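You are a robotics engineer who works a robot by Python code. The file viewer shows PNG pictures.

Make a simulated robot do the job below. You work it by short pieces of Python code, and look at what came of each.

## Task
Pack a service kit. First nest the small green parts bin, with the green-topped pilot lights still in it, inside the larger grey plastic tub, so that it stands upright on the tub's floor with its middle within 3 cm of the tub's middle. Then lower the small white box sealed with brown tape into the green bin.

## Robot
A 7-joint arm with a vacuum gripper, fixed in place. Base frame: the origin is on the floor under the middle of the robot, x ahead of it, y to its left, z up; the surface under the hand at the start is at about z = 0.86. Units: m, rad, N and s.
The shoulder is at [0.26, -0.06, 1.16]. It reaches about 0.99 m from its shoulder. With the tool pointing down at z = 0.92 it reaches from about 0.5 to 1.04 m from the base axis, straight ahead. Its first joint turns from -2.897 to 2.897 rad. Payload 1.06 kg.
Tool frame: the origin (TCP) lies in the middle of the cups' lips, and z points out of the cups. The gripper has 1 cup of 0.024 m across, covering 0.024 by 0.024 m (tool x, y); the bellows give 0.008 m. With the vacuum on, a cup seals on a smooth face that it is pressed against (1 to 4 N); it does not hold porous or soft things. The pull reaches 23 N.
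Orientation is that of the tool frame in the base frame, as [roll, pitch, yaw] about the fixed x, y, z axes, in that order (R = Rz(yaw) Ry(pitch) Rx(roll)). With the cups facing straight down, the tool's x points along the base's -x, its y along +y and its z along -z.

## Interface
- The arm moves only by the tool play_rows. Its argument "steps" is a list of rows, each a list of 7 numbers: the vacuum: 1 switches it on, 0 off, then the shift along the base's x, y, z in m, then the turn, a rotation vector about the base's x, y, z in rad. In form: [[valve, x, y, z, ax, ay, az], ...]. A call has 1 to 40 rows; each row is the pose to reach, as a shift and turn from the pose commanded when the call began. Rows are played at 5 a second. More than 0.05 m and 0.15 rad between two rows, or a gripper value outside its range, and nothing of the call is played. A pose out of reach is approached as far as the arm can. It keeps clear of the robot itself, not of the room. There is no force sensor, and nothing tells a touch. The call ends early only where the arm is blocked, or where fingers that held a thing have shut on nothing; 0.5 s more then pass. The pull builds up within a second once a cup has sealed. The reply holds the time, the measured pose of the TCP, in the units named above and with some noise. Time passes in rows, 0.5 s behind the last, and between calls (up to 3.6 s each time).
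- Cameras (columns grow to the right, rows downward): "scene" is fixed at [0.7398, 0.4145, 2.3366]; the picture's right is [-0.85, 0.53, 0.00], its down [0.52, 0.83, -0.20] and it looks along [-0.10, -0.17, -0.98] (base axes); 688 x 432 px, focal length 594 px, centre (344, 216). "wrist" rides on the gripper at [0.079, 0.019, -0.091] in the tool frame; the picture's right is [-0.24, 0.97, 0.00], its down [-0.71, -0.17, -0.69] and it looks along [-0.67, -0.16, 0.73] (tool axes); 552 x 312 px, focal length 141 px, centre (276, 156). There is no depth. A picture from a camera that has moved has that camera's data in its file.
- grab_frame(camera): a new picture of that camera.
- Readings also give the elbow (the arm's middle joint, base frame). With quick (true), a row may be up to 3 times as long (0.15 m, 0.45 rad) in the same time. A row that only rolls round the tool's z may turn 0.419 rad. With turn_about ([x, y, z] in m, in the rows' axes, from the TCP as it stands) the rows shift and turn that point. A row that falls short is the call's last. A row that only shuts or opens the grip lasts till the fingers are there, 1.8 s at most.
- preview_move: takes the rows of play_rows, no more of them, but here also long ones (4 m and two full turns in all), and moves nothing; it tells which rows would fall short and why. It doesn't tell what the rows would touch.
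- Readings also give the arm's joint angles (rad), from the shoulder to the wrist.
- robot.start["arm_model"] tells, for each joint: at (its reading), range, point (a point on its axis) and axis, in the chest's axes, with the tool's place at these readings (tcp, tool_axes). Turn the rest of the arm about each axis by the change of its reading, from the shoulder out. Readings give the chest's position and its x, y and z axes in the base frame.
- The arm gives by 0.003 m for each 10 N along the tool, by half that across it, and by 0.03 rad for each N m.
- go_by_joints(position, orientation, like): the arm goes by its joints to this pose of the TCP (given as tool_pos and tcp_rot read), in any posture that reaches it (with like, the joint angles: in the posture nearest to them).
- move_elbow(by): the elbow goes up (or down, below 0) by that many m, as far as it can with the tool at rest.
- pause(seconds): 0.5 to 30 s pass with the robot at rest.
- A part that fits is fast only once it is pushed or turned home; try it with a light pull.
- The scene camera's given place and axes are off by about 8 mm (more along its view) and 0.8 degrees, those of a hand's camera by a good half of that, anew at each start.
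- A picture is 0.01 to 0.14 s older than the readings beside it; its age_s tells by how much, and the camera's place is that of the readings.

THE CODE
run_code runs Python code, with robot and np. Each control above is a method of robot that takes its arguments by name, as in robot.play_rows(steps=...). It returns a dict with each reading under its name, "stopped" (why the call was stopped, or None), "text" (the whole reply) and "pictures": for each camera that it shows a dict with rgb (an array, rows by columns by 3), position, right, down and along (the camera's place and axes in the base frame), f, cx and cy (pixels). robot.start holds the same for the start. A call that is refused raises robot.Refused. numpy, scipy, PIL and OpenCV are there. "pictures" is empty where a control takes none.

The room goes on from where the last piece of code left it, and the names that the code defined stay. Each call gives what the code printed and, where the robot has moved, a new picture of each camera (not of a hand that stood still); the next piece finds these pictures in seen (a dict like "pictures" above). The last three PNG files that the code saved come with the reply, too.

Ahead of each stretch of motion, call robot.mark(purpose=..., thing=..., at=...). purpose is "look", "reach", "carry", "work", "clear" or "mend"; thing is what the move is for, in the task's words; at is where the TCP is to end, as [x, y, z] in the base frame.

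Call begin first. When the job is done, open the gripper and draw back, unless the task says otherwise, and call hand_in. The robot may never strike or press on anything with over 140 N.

Request:
begin()

```text
The code runs in /workdir/runs/start0.
t: 0.0
tool_pos: [0.5875, -0.05, 1.1991]
tcp_rot: [-3.14, -0.002, -3.141]
joint angles: [-0.199, -0.101, 0.042, 2.279, 0.005, 0.963, 0.237]
elbow: [0.2557, -0.0592, 1.5742]
chest position: [0.2609, 0.0006, 1.1595]
chest axes: [[1.0, -0.0002, -0.0009], [0.0002, 1.0, 0.0002], [0.0009, -0.0002, 1.0]]
at 0 s; pictures: scene, wrist
```

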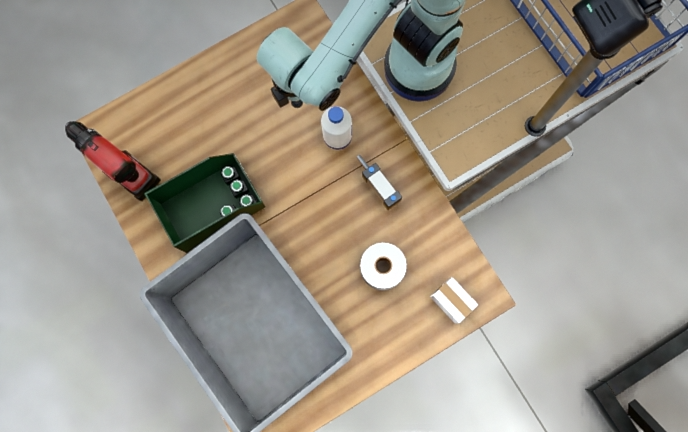

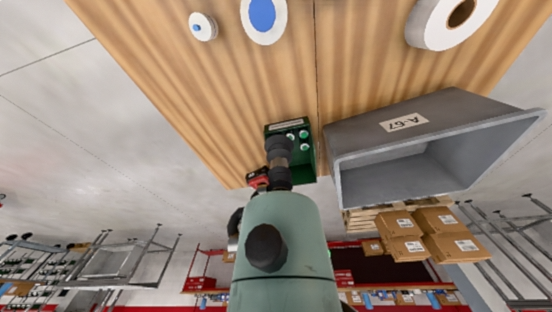

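```python
from PIL import Image
s=robot.start
print({k:v for k,v in s.items() if k not in('pictures',)})
for c,p in s['pictures'].items():
    print(c,{k:v for k,v in p.items() if k!='rgb'})
sc=s['pictures']['scene']; wr=s['pictures']['wrist']
def crop(p,box,z,name):
    im=Image.fromarray(np.asarray(p['rgb']).astype(np.uint8)).crop(box)
    im=im.resize((im.width*z,im.height*z),Image.BICUBIC); im.save(name)
crop(sc,(130,135,290,265),7,'a.png')
crop(sc,(0,0,688,432),2,'b.png')
crop(wr,(230,100,350,200),8,'c.png')
```

```text
{'stopped': None, 'text': 't: 0.0\ntool_pos: [0.5875, -0.05, 1.1991]\ntcp_rot: [-3.14, -0.002, -3.141]\njoint angles: [-0.199, -0.101, 0.042, 2.279, 0.005, 0.963, 0.237]\nelbow: [0.2557, -0.0592, 1.5742]\nchest position: [0.2609, 0.0006, 1.1595]\nchest axes: [[1.0, -0.0002, -0.0009], [0.0002, 1.0, 0.0002], [0.0009, -0.0002, 1.0]]', 't': 0.0, 'tool_pos': [0.5875, -0.05, 1.1991], 'tcp_rot': [-3.14, -0.002, -3.141], 'joint angles': [-0.199, -0.101, 0.042, 2.279, 0.005, 0.963, 0.237], 'elbow': [0.2557, -0.0592, 1.5742], 'chest position': [0.2609, 0.0006, 1.1595], 'chest axes': [[1.0, -0.0002, -0.0009], [0.0002, 1.0, 0.0002], [0.0009, -0.0002, 1.0]], 'arm_model': {'at': [-0.19844, -0.10105, 0.04154, 2.27957, 0.00506, 0.96307, 0.23702], 'range': [[-2.86234, 2.86234], [-1.46608, 2.05949], [-2.56563, 2.56563], [0.03491, 2.56563], [-2.86234, 2.86234], [-2.00713, 2.00713], [-3.00197, 3.00197]], 'point': [[-0.0009, -0.0598, -0.1494], [-0.001, -0.0598, 0.0006], [-0.0134, -0.0622, 0.1239], [-0.0041, -0.0586, 0.4158], [0.1115, -0.0305, 0.3814], [0.3265, -0.0487, 0.2393], [0.3266, -0.0487, 0.1693]], 'axis': [[0.0009, -0.0002, -1.0], [-0.1971, 0.9804, -0.0004], [-0.0997, -0.0197, 0.9948], [-0.2375, 0.9714, -0.0046], [0.7985, 0.1926, -0.5704], [-0.2347, 0.9721, -0.0004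], [0.0009, -0.0002, -1.0]], 'slides': [False, False, False, False, False, False, False], 'tcp': [0.3267, -0.0487, 0.0413], 'tool_axes': [[-1.0, 0.0002, -0.0009], [0.0002, 1.0, -0.0002], [0.0009, -0.0002, -1.0]]}}
scene {'position': array([0.7398, 0.4145, 2.3366]), 'right': array([-0.8499,  0.527 ,  0.    ]), 'down': array([ 0.5165,  0.833 , -0.198 ]), 'along': array([-0.1044, -0.1683, -0.9802]), 'f': 593.5, 'cx': 344.0, 'cy': 216.0, 'age_s': 0.015}
wrist {'position': array([ 0.5112, -0.0306,  1.2914]), 'right': array([2.356e-01, 9.719e-01, 1.000e-04]), 'down': array([ 0.7084, -0.1718,  0.6846]), 'along': array([ 0.6655, -0.1611, -0.7289]), 'f': 141.1, 'cx': 276.0, 'cy': 156.0, 'age_s': 0.03}
at 0 s; pictures: a.png, b.png, c.png
```

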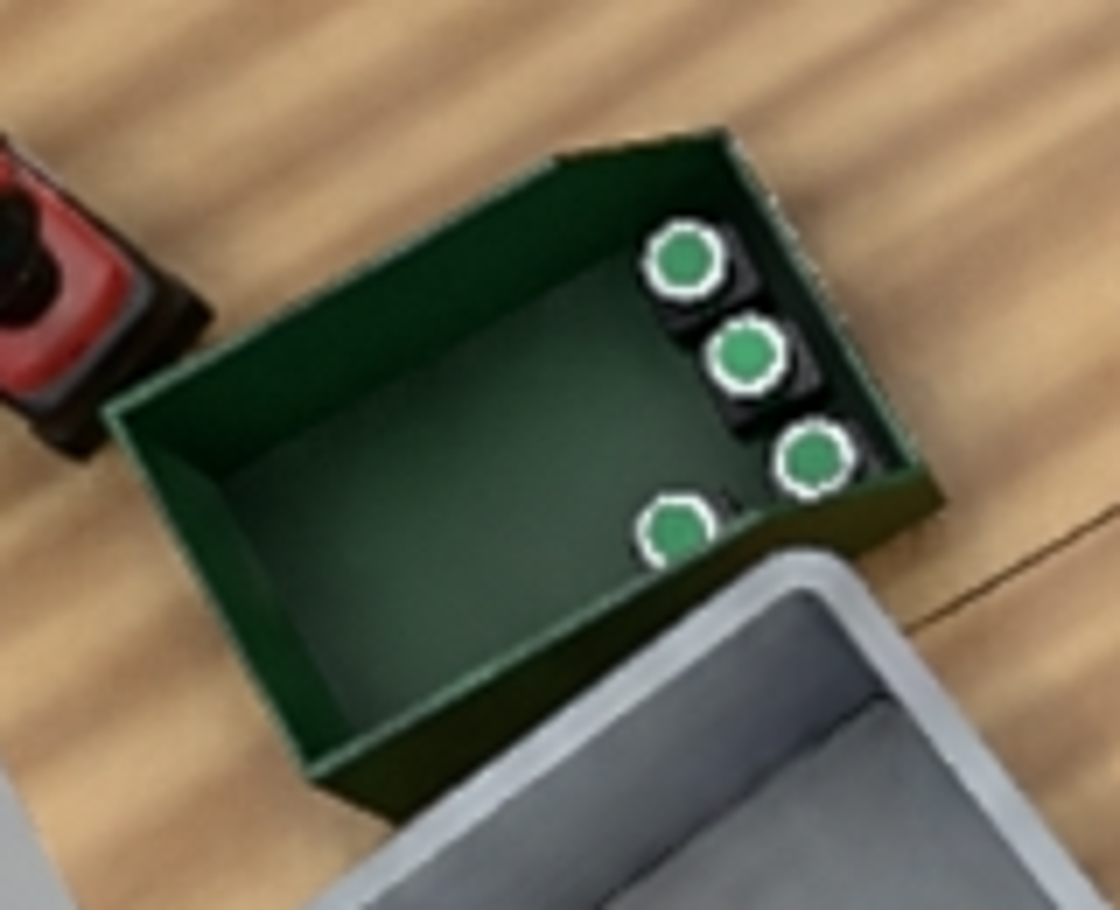

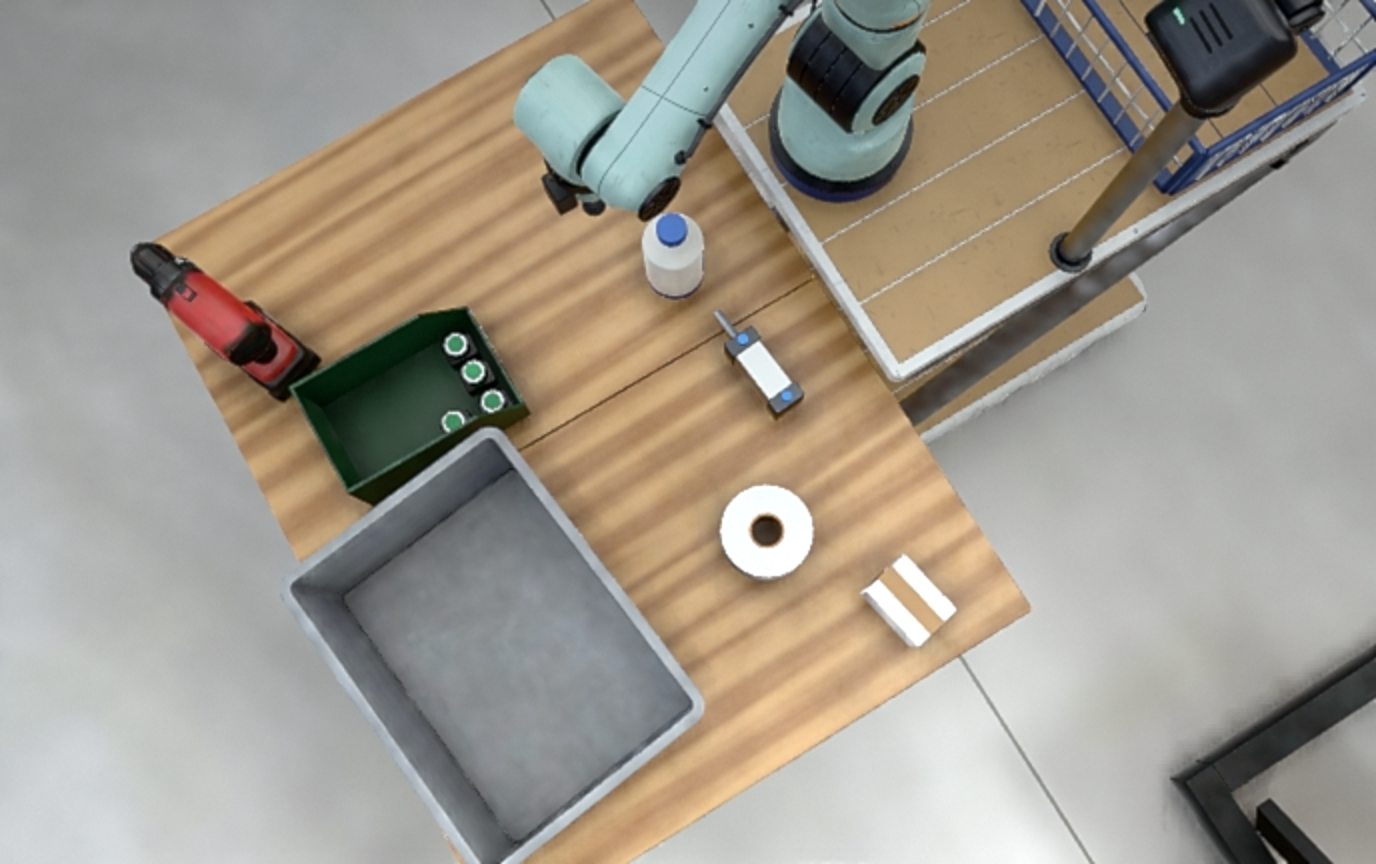

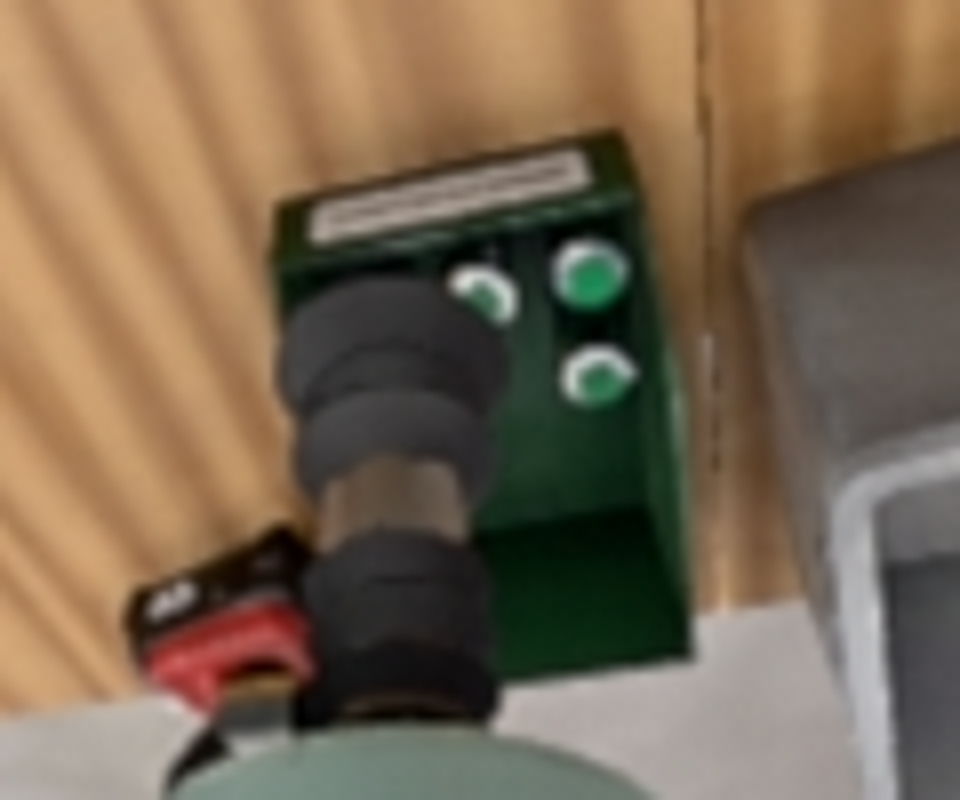

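```python
def ray(p,u,v):
    d=np.array(p['along'])+np.array(p['right'])*(u-p['cx'])/p['f']+np.array(p['down'])*(v-p['cy'])/p['f']
    return np.array(p['position']),d/np.linalg.norm(d)
def onz(p,u,v,z):
    o,d=ray(p,u,v); return o+d*(z-o[2])/d[2]
def proj(p,X):
    d=np.array(X)-p['position']; zz=d@p['along']
    return np.array([p['cx']+p['f']*(d@p['right'])/zz,p['cy']+p['f']*(d@p['down'])/zz])
def tri(obs):
    A=np.zeros((3,3));b=np.zeros(3)
    for p,u,v in obs:
        o,d=ray(p,u,v);M=np.eye(3)-np.outer(d,d);A+=M;b+=M@o
    X=np.linalg.solve(A,b)
    return X,[np.round(proj(p,X)-[u,v],1) for p,u,v in obs]
np.set_printoptions(precision=4,suppress=True)
def avg(cam,n=8):
    fs=[robot.grab_frame(camera=cam)['pictures'][cam] for i in range(n)]
    p=dict(fs[0]); p['rgb']=np.mean([f['rgb'] for f in fs],0)
    for k in('position','right','down','along'): p[k]=np.mean([f[k] for f in fs],0)
    return p
sc0=avg('scene'); wr0=avg('wrist')
crop(wr0,(0,0,552,312),3,'a.png')
crop(wr0,(310,70,552,220),6,'b.png')
crop(sc0,(130,200,370,432),5,'c.png')
```

```text
at 0 s; pictures: a.png, b.png, c.png
```

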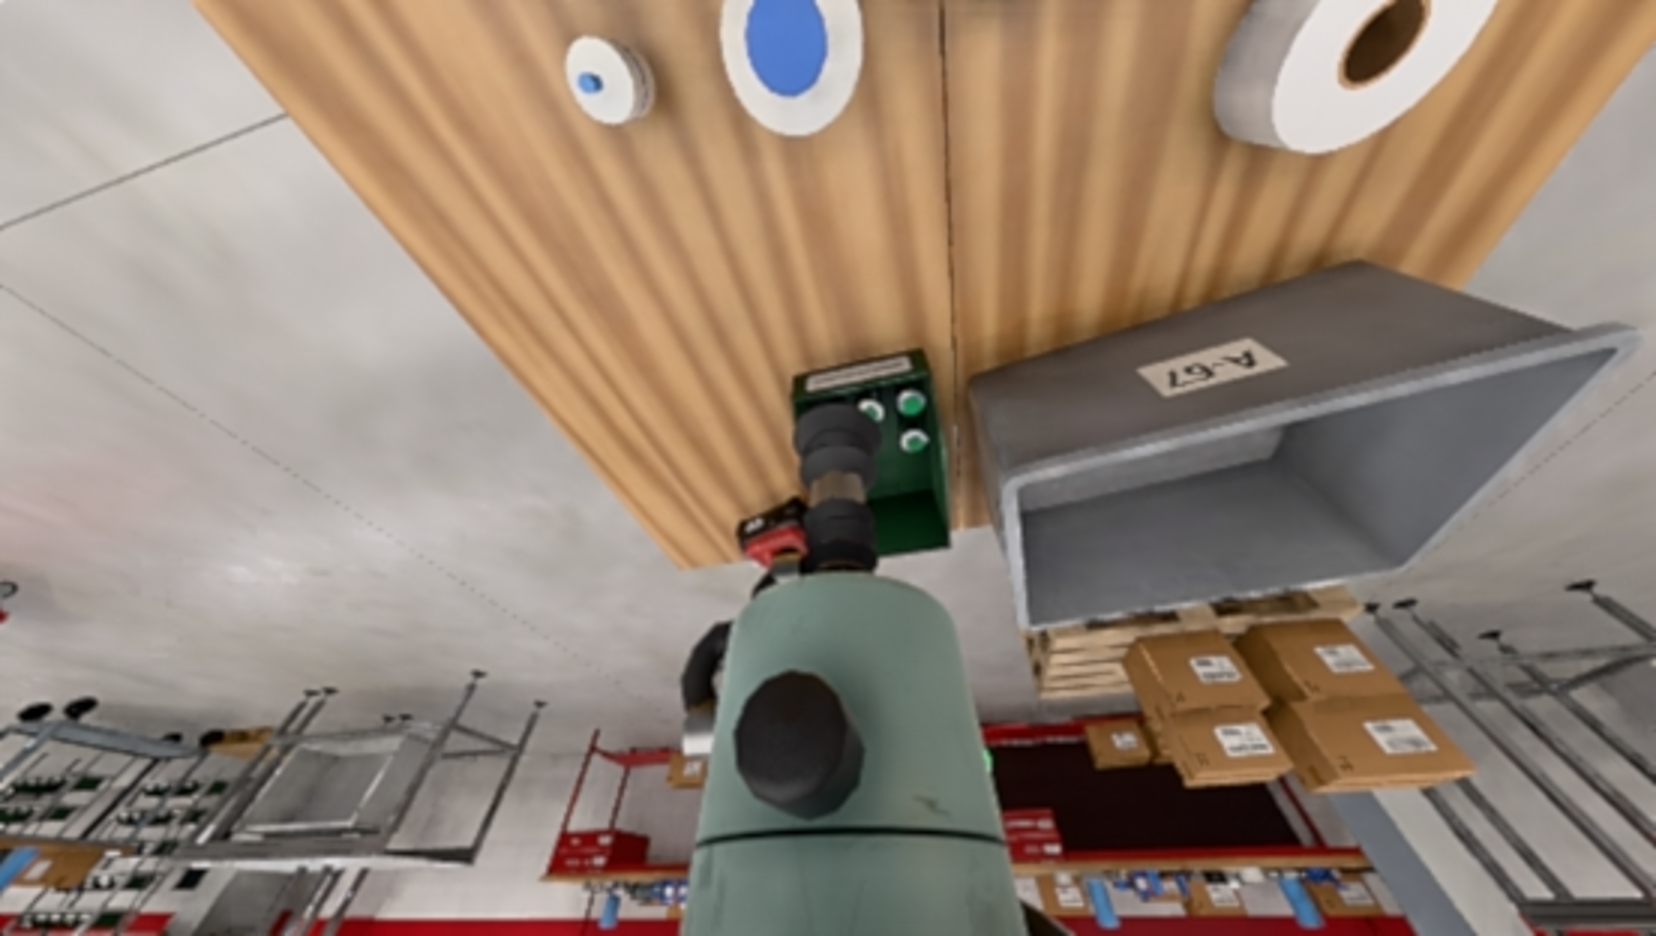

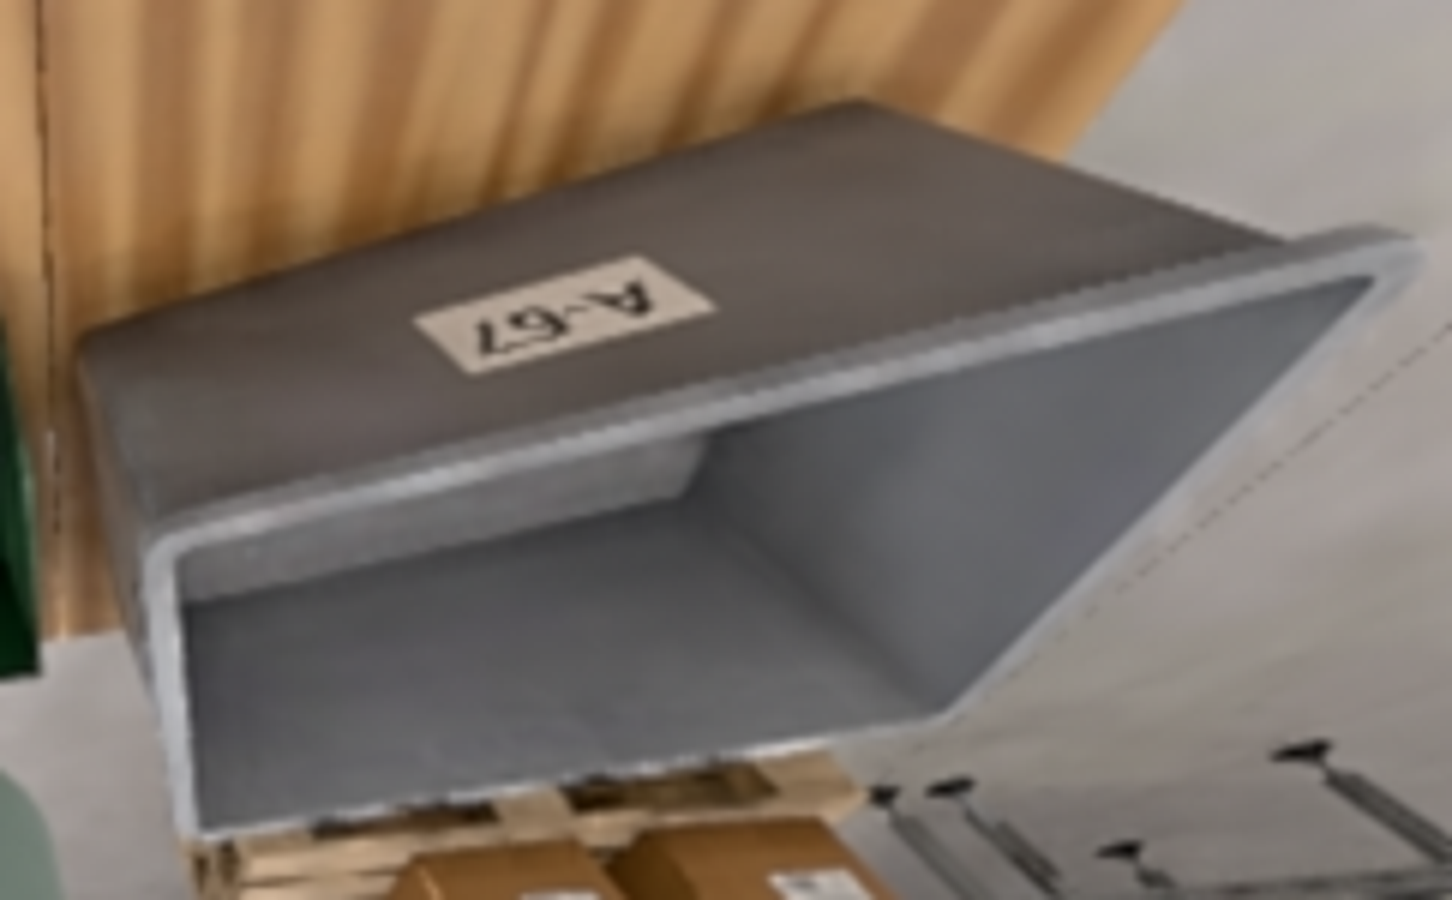

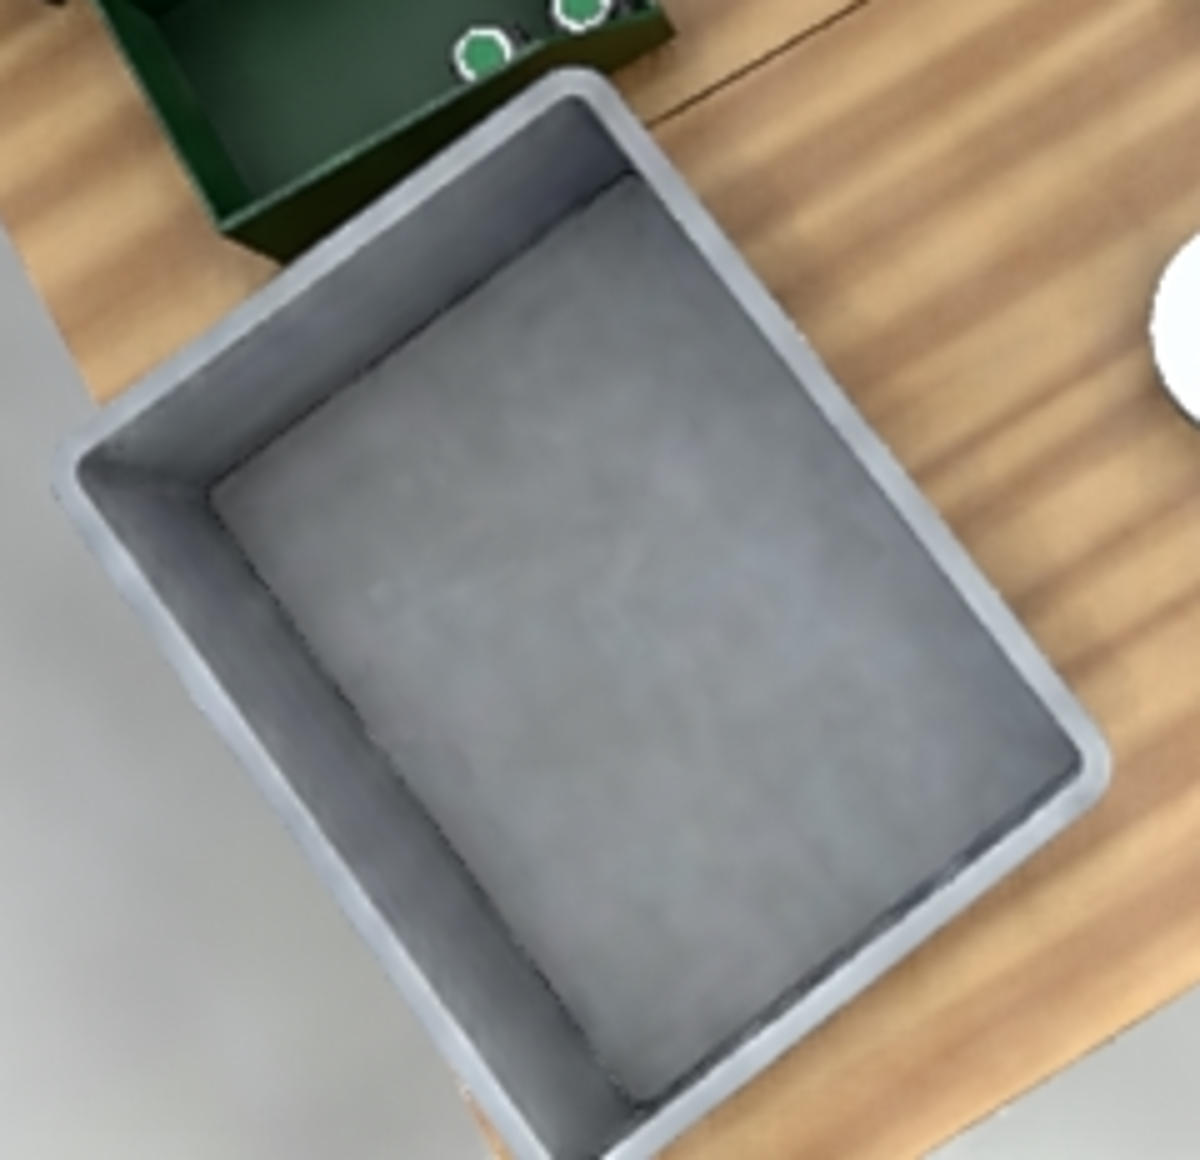

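```python
S1=lambda x,y:(sc0,130+x/5,200+y/5)
W1=lambda x,y:(wr0,310+x/6,70+y/6)
S2=lambda x,y:(sc0,130+x/7,135+y/7)
W2=lambda x,y:(wr0,230+x/8,100+y/8)
S3=lambda x,y:(sc0,x/2,y/2)
W3=lambda x,y:(wr0,x/3,y/3)
pts={'tub in near-right':[S1(575,95),W1(175,552)],
'tub in near-left':[S1(1083,765),W1(1378,277)],
'tub in far-right':[S1(75,468),W1(198,835)],
'tub in far-left':[S1(575,1178),W1(940,712)],
'tub floor far-left':[S1(640,1108),W1(685,497)],
'lamp3':[S2(813,458),W2(590,275)],
'lamp4':[S2(676,531),W2(598,377)],
'lamp2':[S2(746,353),W2(481,296)],
'bin far-left top':[S2(310,772),W2(692,658)],
'bin near-left top':[S2(918,467),W2(637,197)],
'bin near-right top':[S2(724,133),W2(276,265)],
'bin near-left bot':[S2(945,500),W2(620,130)],
'roll':[S3(767,530),W3(1386,38)],
'cap':[S3(672,229),W3(787,35)],
'table far right':[S3(140,245),W3(682,570)],
}
for k,o in pts.items():
    X,e=tri(o);print(k,X,e)
for n,(u,v) in dict(bin_fr_top=(105,410),bin_fr_floor=(218,478),slope_r=(555,160),slope_l=(765,515)).items():
    print(n,[onz(*S2(u,v),z) for z in(.86,.98)])
crop(sc0,(420,265,490,335),14,'a.png')
crop(sc0,(240,10,380,160),7,'b.png')
```

```text
tub in near-right [0.797  0.073  1.0363] [array([-3.3, -1.9]), array([ 2.8, -2.1])]
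tub in near-left [0.7584 0.4454 1.0351] [array([-2.4,  0.1]), array([ 3.9, -2.3])]
tub in far-right [1.0632 0.102  1.0388] [array([-3.1, -2.4]), array([ 1.9, -1.2])]
tub in far-left [1.0263 0.4755 1.0331] [array([-2.3, -0.5]), array([ 1.8, -0.9])]
tub floor far-left [1.023  0.4716 0.8618] [array([-2.9, -0.6]), array([ 1.7, -1.2])]
lamp3 [0.7762 0.0025 0.9173] [array([-3.2, -2.1]), array([ 2.3, -1.9])]
lamp4 [0.8293 0.0002 0.9179] [array([-3. , -2.2]), array([ 2.1, -1.6])]
lamp2 [ 0.776  -0.0416  0.919 ] [array([-2.6, -2.1]), array([ 2.1, -1.6])]
bin far-left top [0.9694 0.0225 0.9686] [array([-2.7, -2.3]), array([ 1.8, -1.2])]
bin near-left top [0.7473 0.0237 0.9129] [array([-3.4, -1.9]), array([ 2.4, -2.3])]
bin near-right top [ 0.7412 -0.1153  0.9228] [array([-2.3, -2.6]), array([ 2.4, -1.4])]
bin near-left bot [0.7458 0.0258 0.8627] [array([-3.5, -1.8]), array([ 2.3, -2.3])]
roll [0.5753 0.3205 0.9074] [array([-2.1,  0.6]), array([ 3., -4.])]
cap [ 0.4865 -0.0448  0.9787] [array([-3.1,  0.3]), array([ 0.7, -6.9])]
table far right [ 1.0557 -0.4173  0.8844] [array([-0.1, -0.4]), array([ 0.2, -0.1])]
bin_fr_top [array([ 0.9843, -0.157 ,  0.86  ]), array([ 0.9644, -0.1106,  0.98  ])]
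bin_fr_floor [array([ 0.9613, -0.1128,  0.86  ]), array([ 0.9433, -0.0699,  0.98  ])]
slope_r [array([ 0.7981, -0.1534,  0.86  ]), array([ 0.7933, -0.1072,  0.98  ])]
slope_l [array([0.7988, 0.0042, 0.86  ]), array([0.794 , 0.0375, 0.98  ])]
at 0 s; pictures: a.png, b.png
```

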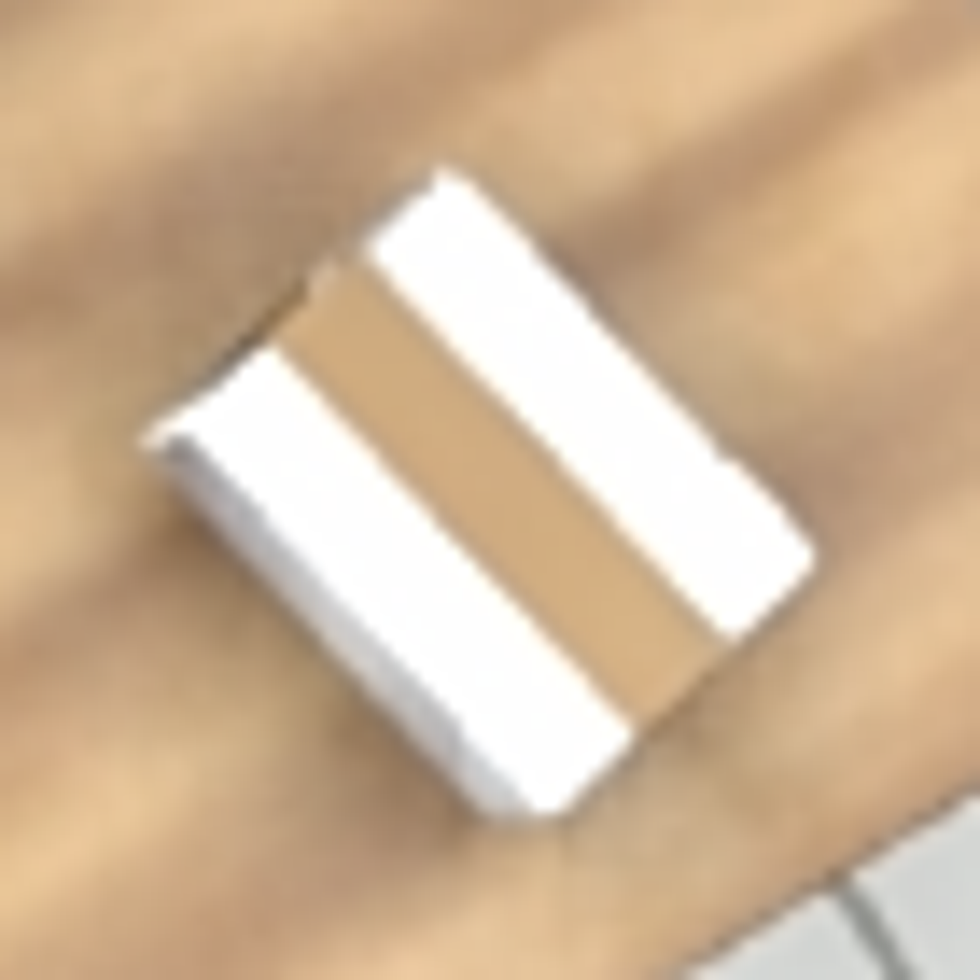

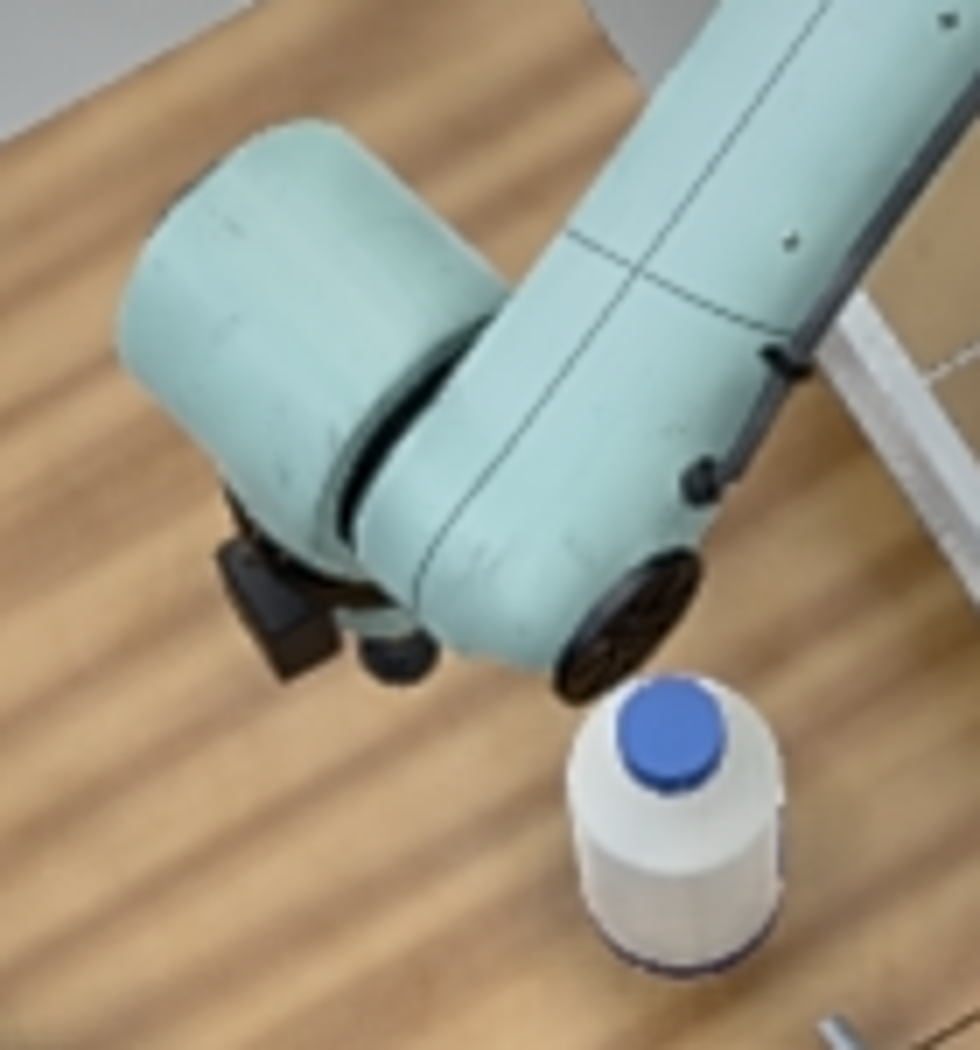

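```python
from scipy.spatial.transform import Rotation as Rot
def Rt(r): return Rot.from_euler('xyz',r['tcp_rot']).as_matrix()
R0=Rt(s);P0=np.array(s['tool_pos'])
wt=dict(wr); wt['position']=R0.T@(wr['position']-P0)
for k in('right','down','along'): wt[k]=R0.T@wr[k]
print({k:v for k,v in wt.items() if k!='rgb'})
print('tcp px',proj(wt,[0,0,0])*3)
def sil(u,v):
    o,d=ray(wt,u/3,v/3); t=-(o[:2]@d[:2])/(d[:2]@d[:2]); X=o+t*d
    return np.round(np.hypot(*X[:2]),4),X
for uv in [(794,435),(882,435),(803,530),(874,530),(730,625),(955,625),(712,750),(982,750),(693,850),(1003,845),(683,930),(1020,900),(682,690),(683,750),(705,630)]:
    print(uv,sil(*uv))
print(proj(sc0,wr['position']),proj(sc0,P0),proj(sc0,P0+[0,0,.1]))
crop(wr0,(210,120,350,312),6,'a.png')
```

```text
{'position': array([ 0.0765,  0.0193, -0.0922]), 'right': array([-0.2362,  0.9718, -0.0021]), 'down': array([-0.7069, -0.1733, -0.6857]), 'along': array([-0.6669, -0.1603,  0.7278]), 'f': 141.1, 'cx': 276.0, 'cy': 156.0, 'age_s': 0.03}
tcp px [824.8988 447.7232]
(794, 435) (np.float64(0.0091), array([ 0.0032, -0.0085,  0.0044]))
(882, 435) (np.float64(0.0166), array([-0.0006,  0.0166,  0.0016]))
(803, 530) (np.float64(0.005), array([ 0.0015, -0.0048, -0.03  ]))
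(874, 530) (np.float64(0.0115), array([-0.0012,  0.0115, -0.031 ]))
(730, 625) (np.float64(0.0178), array([ 0.0081, -0.0158, -0.0551]))
(955, 625) (np.float64(0.0244), array([ 0.0016,  0.0243, -0.0568]))
(712, 750) (np.float64(0.0173), array([ 0.0078, -0.0154, -0.0748]))
(982, 750) (np.float64(0.0241), array([ 0.0015,  0.0241, -0.0756]))
(693, 850) (np.float64(0.0175), array([ 0.008 , -0.0156, -0.0861]))
(1003, 845) (np.float64(0.024), array([ 0.0015,  0.024 , -0.0859]))
(683, 930) (np.float64(0.0171), array([ 0.0077, -0.0153, -0.0932]))
(1020, 900) (np.float64(0.0245), array([ 0.0017,  0.0245, -0.0908]))
(682, 690) (np.float64(0.0235), array([ 0.0123, -0.0201, -0.0674]))
(683, 750) (np.float64(0.0214), array([ 0.0107, -0.0186, -0.0753]))
(705, 630) (np.float64(0.022), array([ 0.0111, -0.019 , -0.0571]))
[322.7173  67.0595] [287.3761  98.0089] [282.3805  77.0223]
at 0 s; pictures: a.png
```

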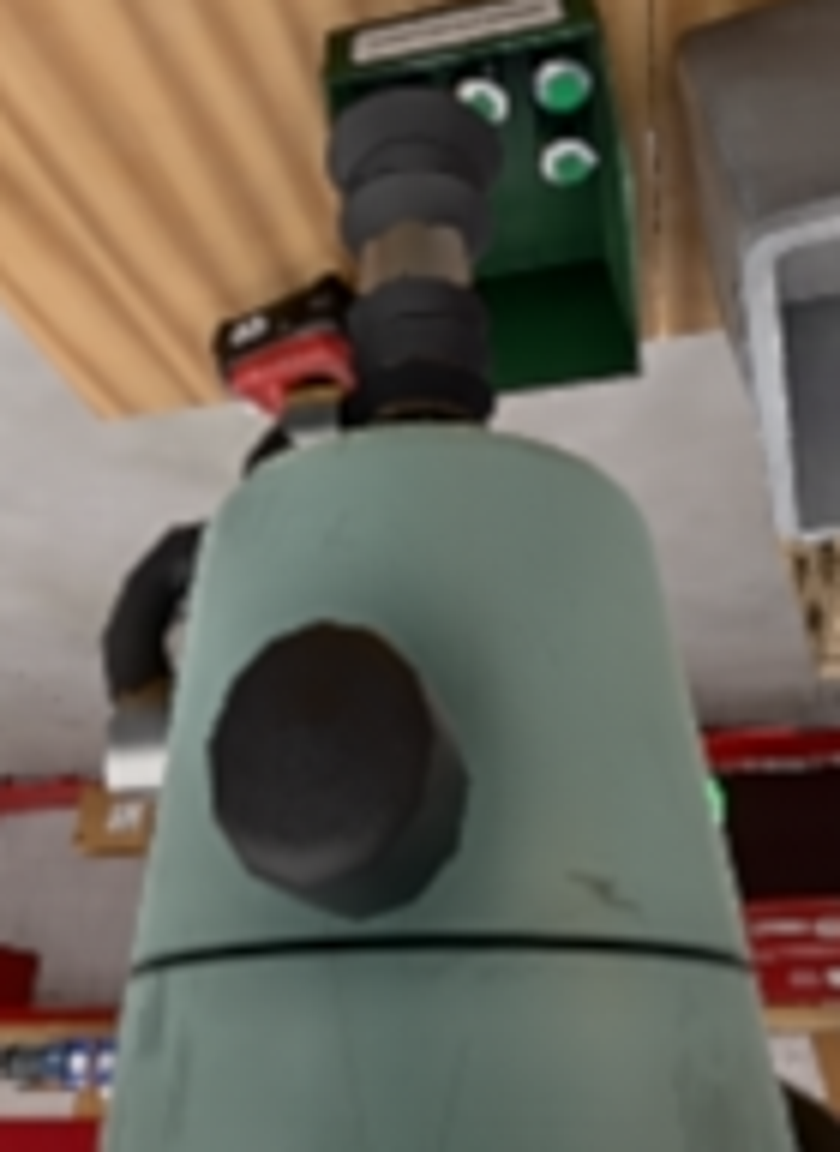

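```python
def state(n=10):
    rs=[robot.grab_frame(camera='wrist') for i in range(n)]
    return rs
rs=state(12)
print(rs[0].keys()); print(rs[0]['text'])
if 'tool_pos' in rs[0]:
    print(np.mean([r['tool_pos'] for r in rs],0),np.std([r['tool_pos'] for r in rs],0))
print(np.mean([r['pictures']['wrist']['position'] for r in rs],0),np.std([r['pictures']['wrist']['position'] for r in rs],0))
for uv in [(628,625),(215,225),(565,700),(695,552),(120,330),(320,120),(355,530),(490,315)]:
    print(uv,onz(sc0,240+uv[0]/7,10+uv[1]/7,1.399))
print(robot.preview_move(steps=[[0,0.245,0.0,-0.17,0,0,0.236],[0,0.245,0,-0.335,0,0,.236],[0,.245,0,-.12,0,0,.236],[0,.325,.30,-.12,0,0,1.91],[0,.325,.30,-.335,0,0,1.91],[0,.32,.375,-.12,0,0,1.91],[0,.32,.375,-.3,0,0,1.91]]))
```

```text
dict_keys(['stopped', 'text', 'taken', 'pictures'])
taken
[ 0.5112 -0.0306  1.2914] [0. 0. 0.]
(628, 625) [0.555 0.071 1.399]
(215, 225) [ 0.5865 -0.0709  1.399 ]
(565, 700) [0.5777 0.0793 1.399 ]
(695, 552) [0.5315 0.0636 1.399 ]
(120, 330) [ 0.6202 -0.0591  1.399 ]
(320, 120) [ 0.5504 -0.0814  1.399 ]
(355, 530) [0.5982 0.0157 1.399 ]
(490, 315) [ 0.5416 -0.0151  1.399 ]
{'stopped': None, 'text': 'every row is in reach', 'every row is in reach': '', 'pictures': {}}
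at 0 s; pictures: scene, wrist
```

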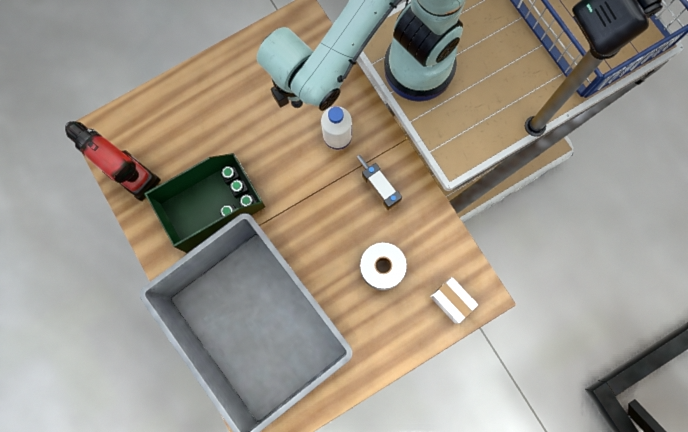

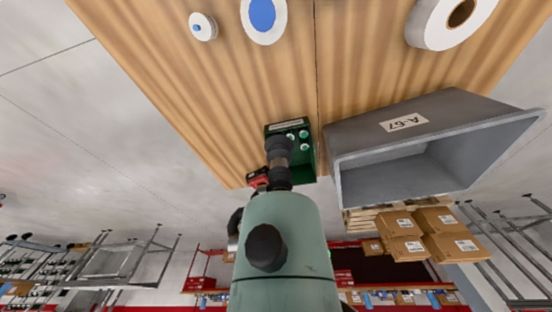

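```python
cmd=np.array([0.5885,-0.0493,1.2]); yaw=0.0
def prof(n):
    t=np.arange(1,n+1)/n; return 0.5-0.5*np.cos(np.pi*t)
def play(P,Y,valve):
    global cmd,yaw,last
    V=np.broadcast_to(valve,(len(P),))
    rows=[[int(v),*map(float,np.array(p)-cmd),0,0,float(y-yaw)] for p,y,v in zip(P,Y,V)]
    last=robot.play_rows(steps=rows)
    cmd=np.array(P[-1],float);yaw=float(Y[-1]);print(last['text'],last['stopped'],'cmd',cmd,yaw)
    return last
def line(p,y,n,valve):
    a=prof(n);return play([cmd+(np.array(p)-cmd)*k for k in a],[yaw+(y-yaw)*k for k in a],valve)
robot.mark(purpose='reach',thing='small green parts bin',at=[0.835,-0.05,0.863])
r1=line([0.83,-0.05,1.04],0.236,10,0)
sc1=avg('scene'); wr1=avg('wrist')
print({k:v for k,v in wr1.items() if k!='rgb'})
crop(wr1,(0,0,552,312),3,'a.png')
crop(wr1,(200,0,380,130),8,'b.png')
crop(sc1,(110,70,310,260),6,'c.png')
```

```text
t: 3.1
tool_pos: [0.8309, -0.051, 1.0403]
tcp_rot: [-3.141, -0.005, -2.91]
joint angles: [-0.091, 0.63, 0.065, 1.726, -0.054, 0.791, -0.052]
elbow: [0.5308, -0.0362, 1.4706]
joints allow a turn about the tool's z of: [3.84, -3.84]
chest position: [0.2613, 0.0007, 1.1595]
chest axes: [[1.0, 0.0, -0.0012], [0.0, 1.0, 0.0001], [0.0012, -0.0001, 1.0]] None cmd [ 0.83 -0.05  1.04] 0.236
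{'position': array([ 0.7503, -0.0495,  1.1313]), 'right': array([ 0.0037,  1.    , -0.0009]), 'down': array([ 0.7313, -0.0021,  0.682 ]), 'along': array([ 0.682 , -0.0032, -0.7313]), 'f': 141.1, 'cx': 276.0, 'cy': 156.0, 'age_s': 0.026}
at 3 s; pictures: scene, wrist, a.png, b.png, c.png
```

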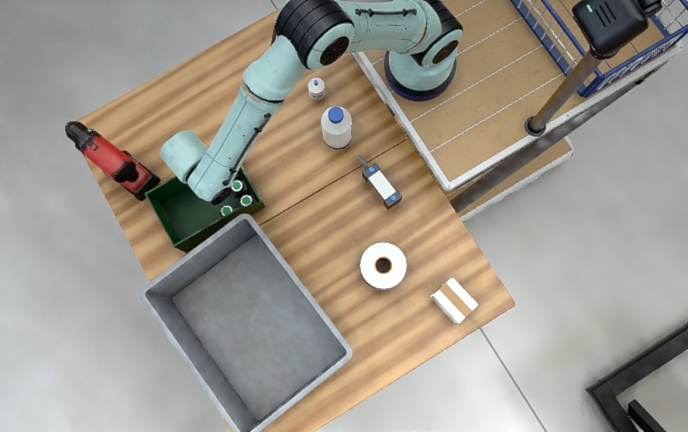

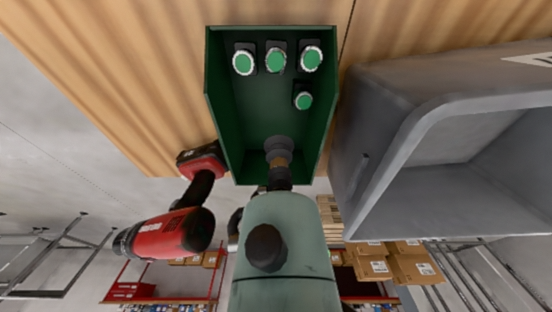

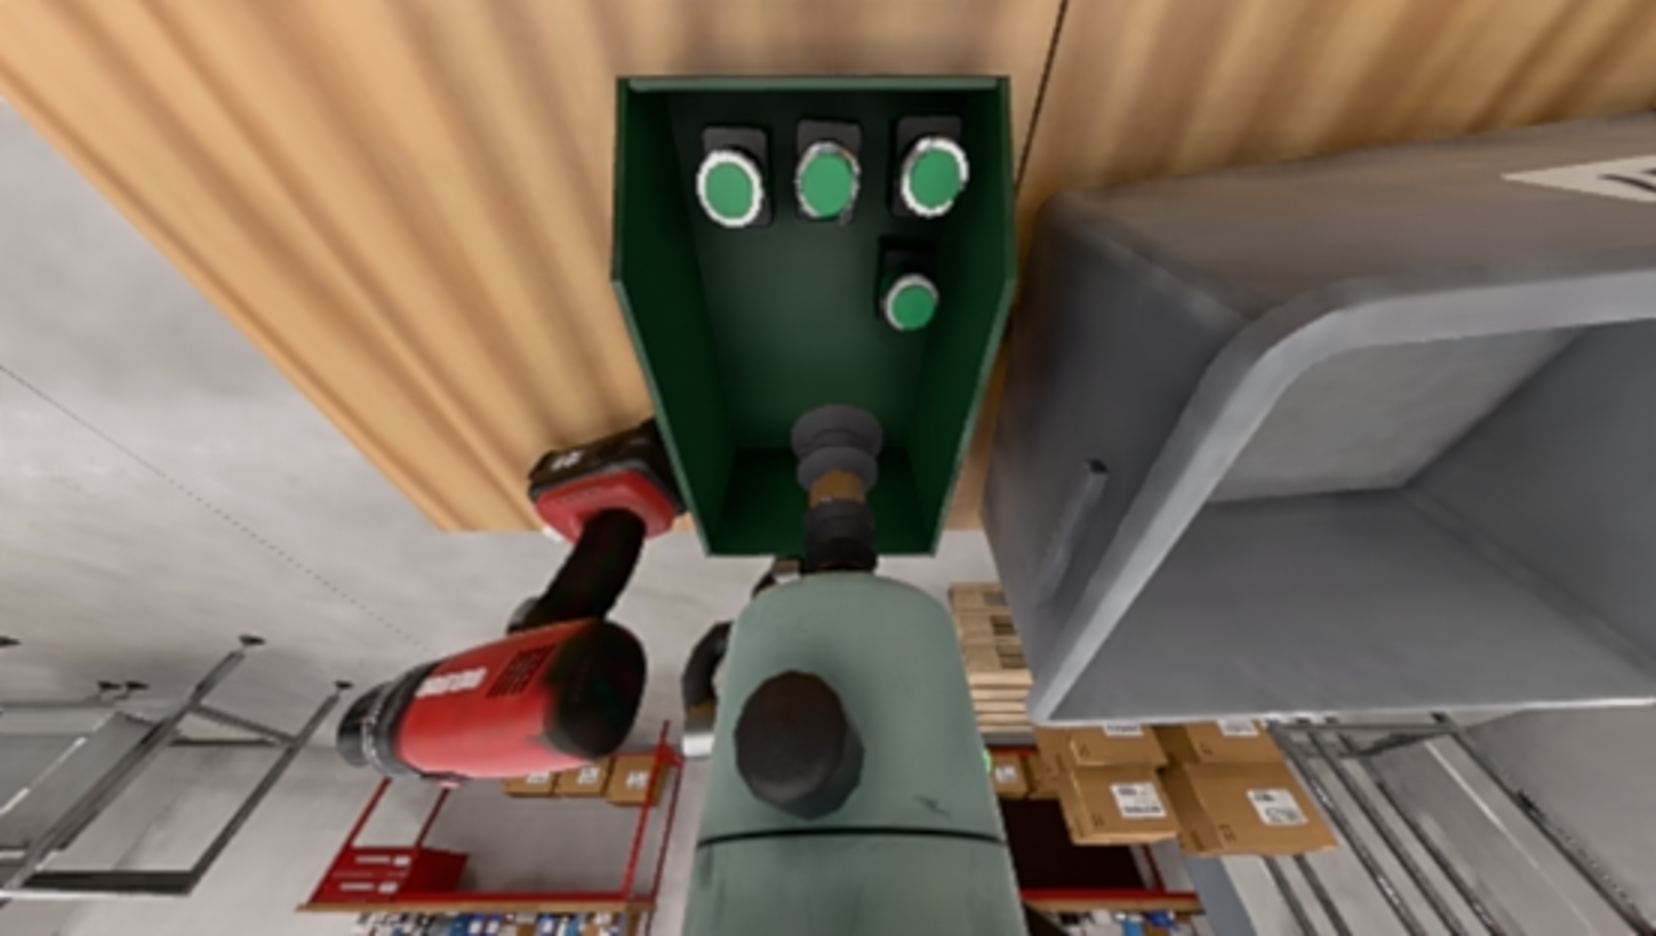

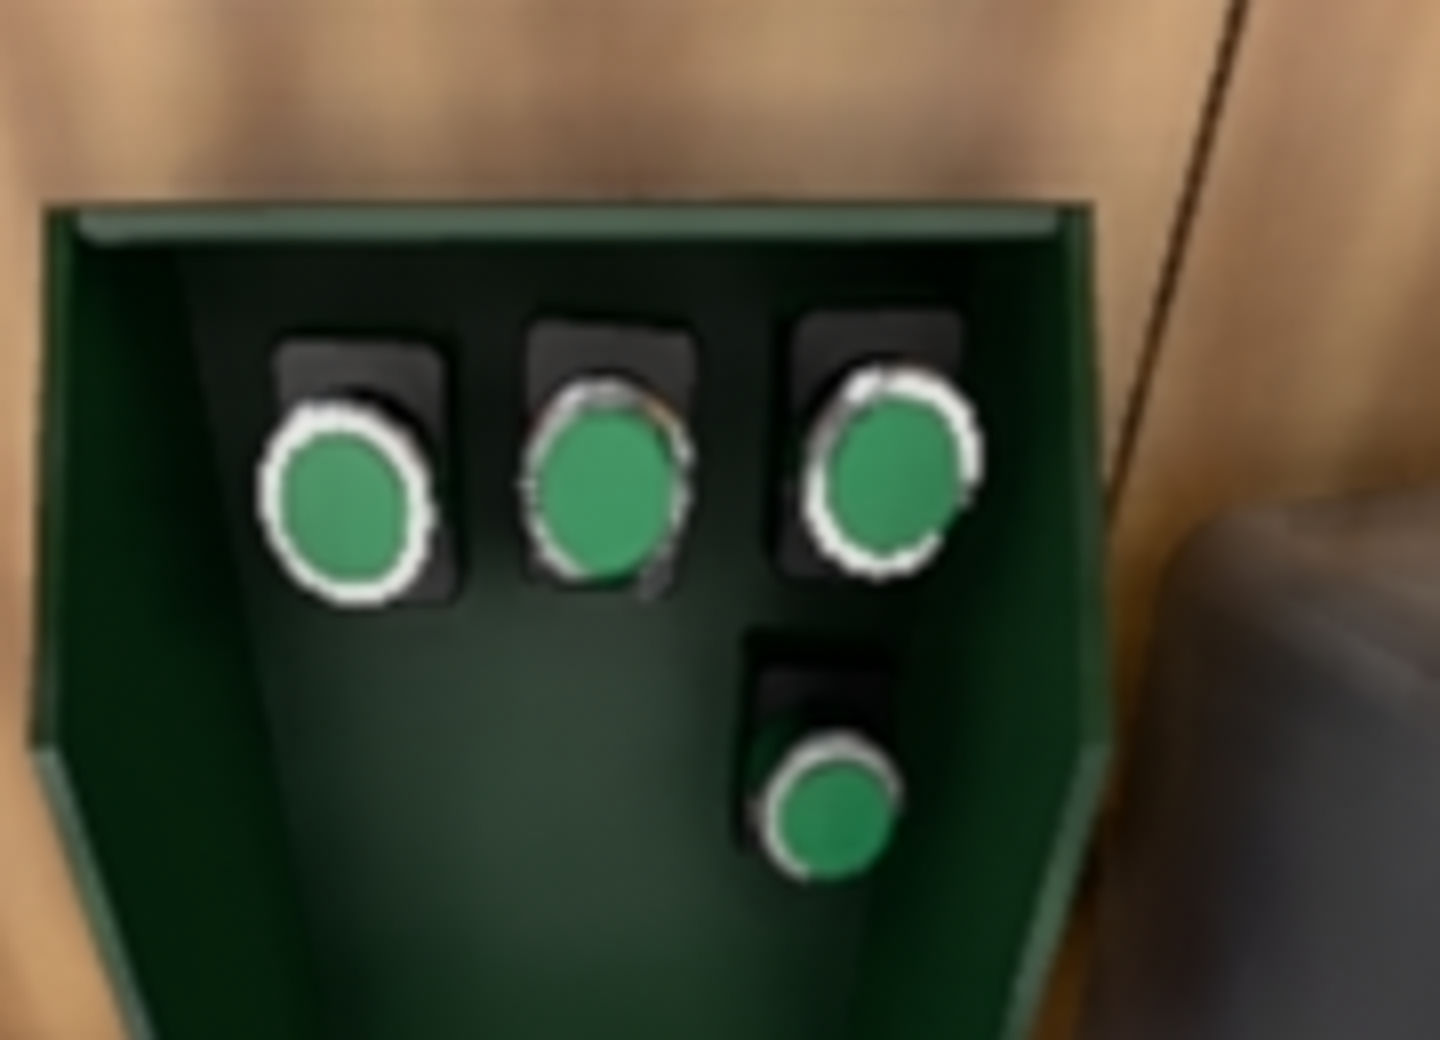

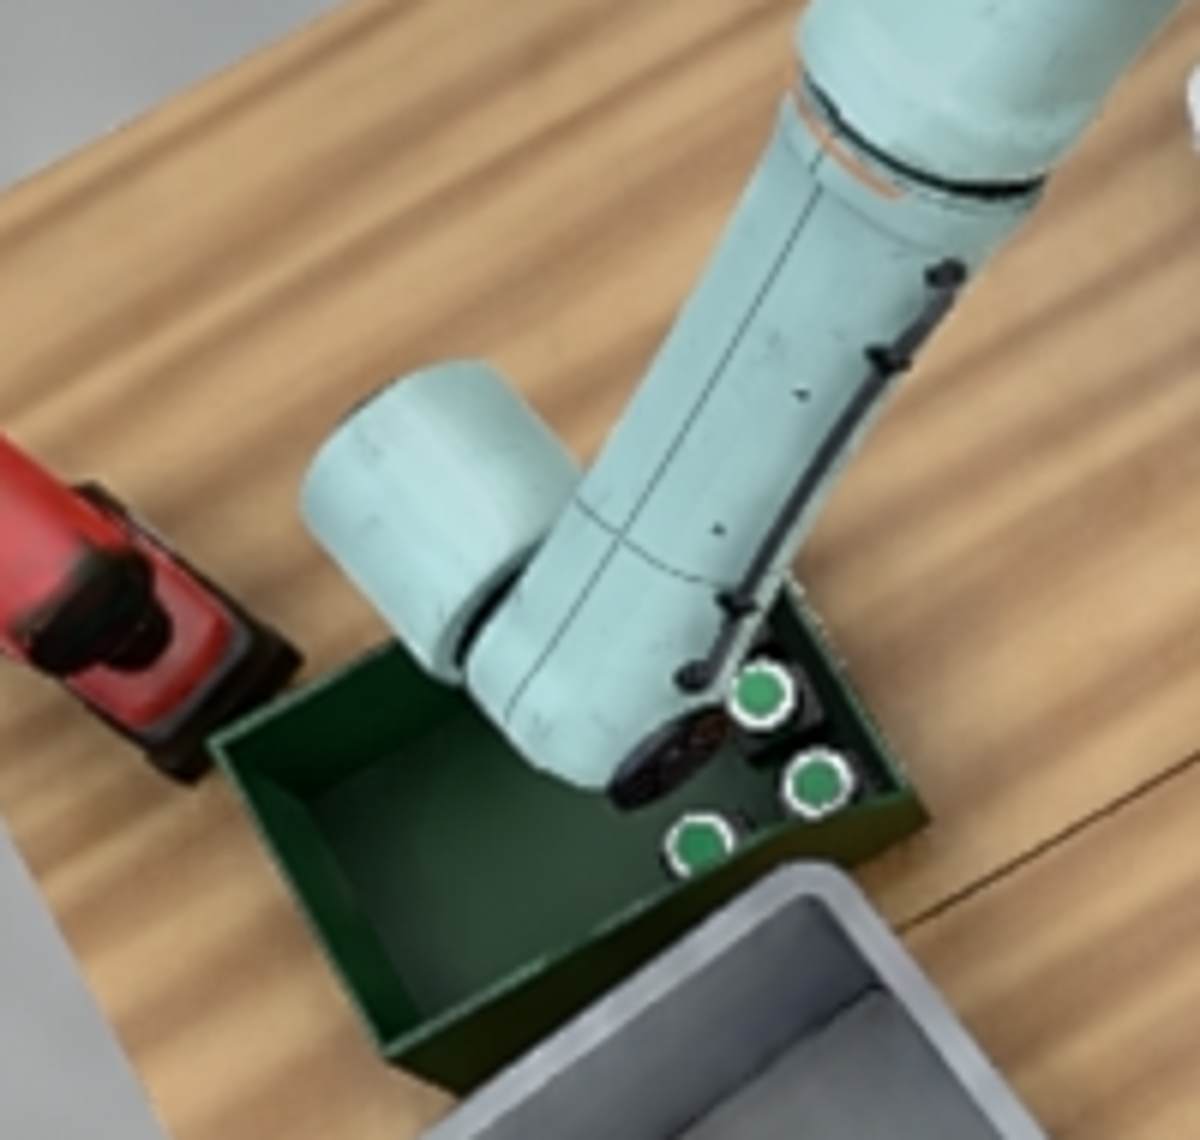

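```python
def cropg(p,box,z,name,g=0.5):
    a=(255*(np.asarray(p['rgb'])/255.)**g).astype(np.uint8)
    im=Image.fromarray(a).crop(box); im.resize((im.width*z,im.height*z),Image.BICUBIC).save(name)
cropg(wr1,(190,10,360,200),6,'a.png')
cropg(wr0,(250,105,345,195),12,'b.png')
cropg(sc0,(135,140,275,260),9,'c.png')
```

```text
at 3 s; pictures: a.png, b.png, c.png
```

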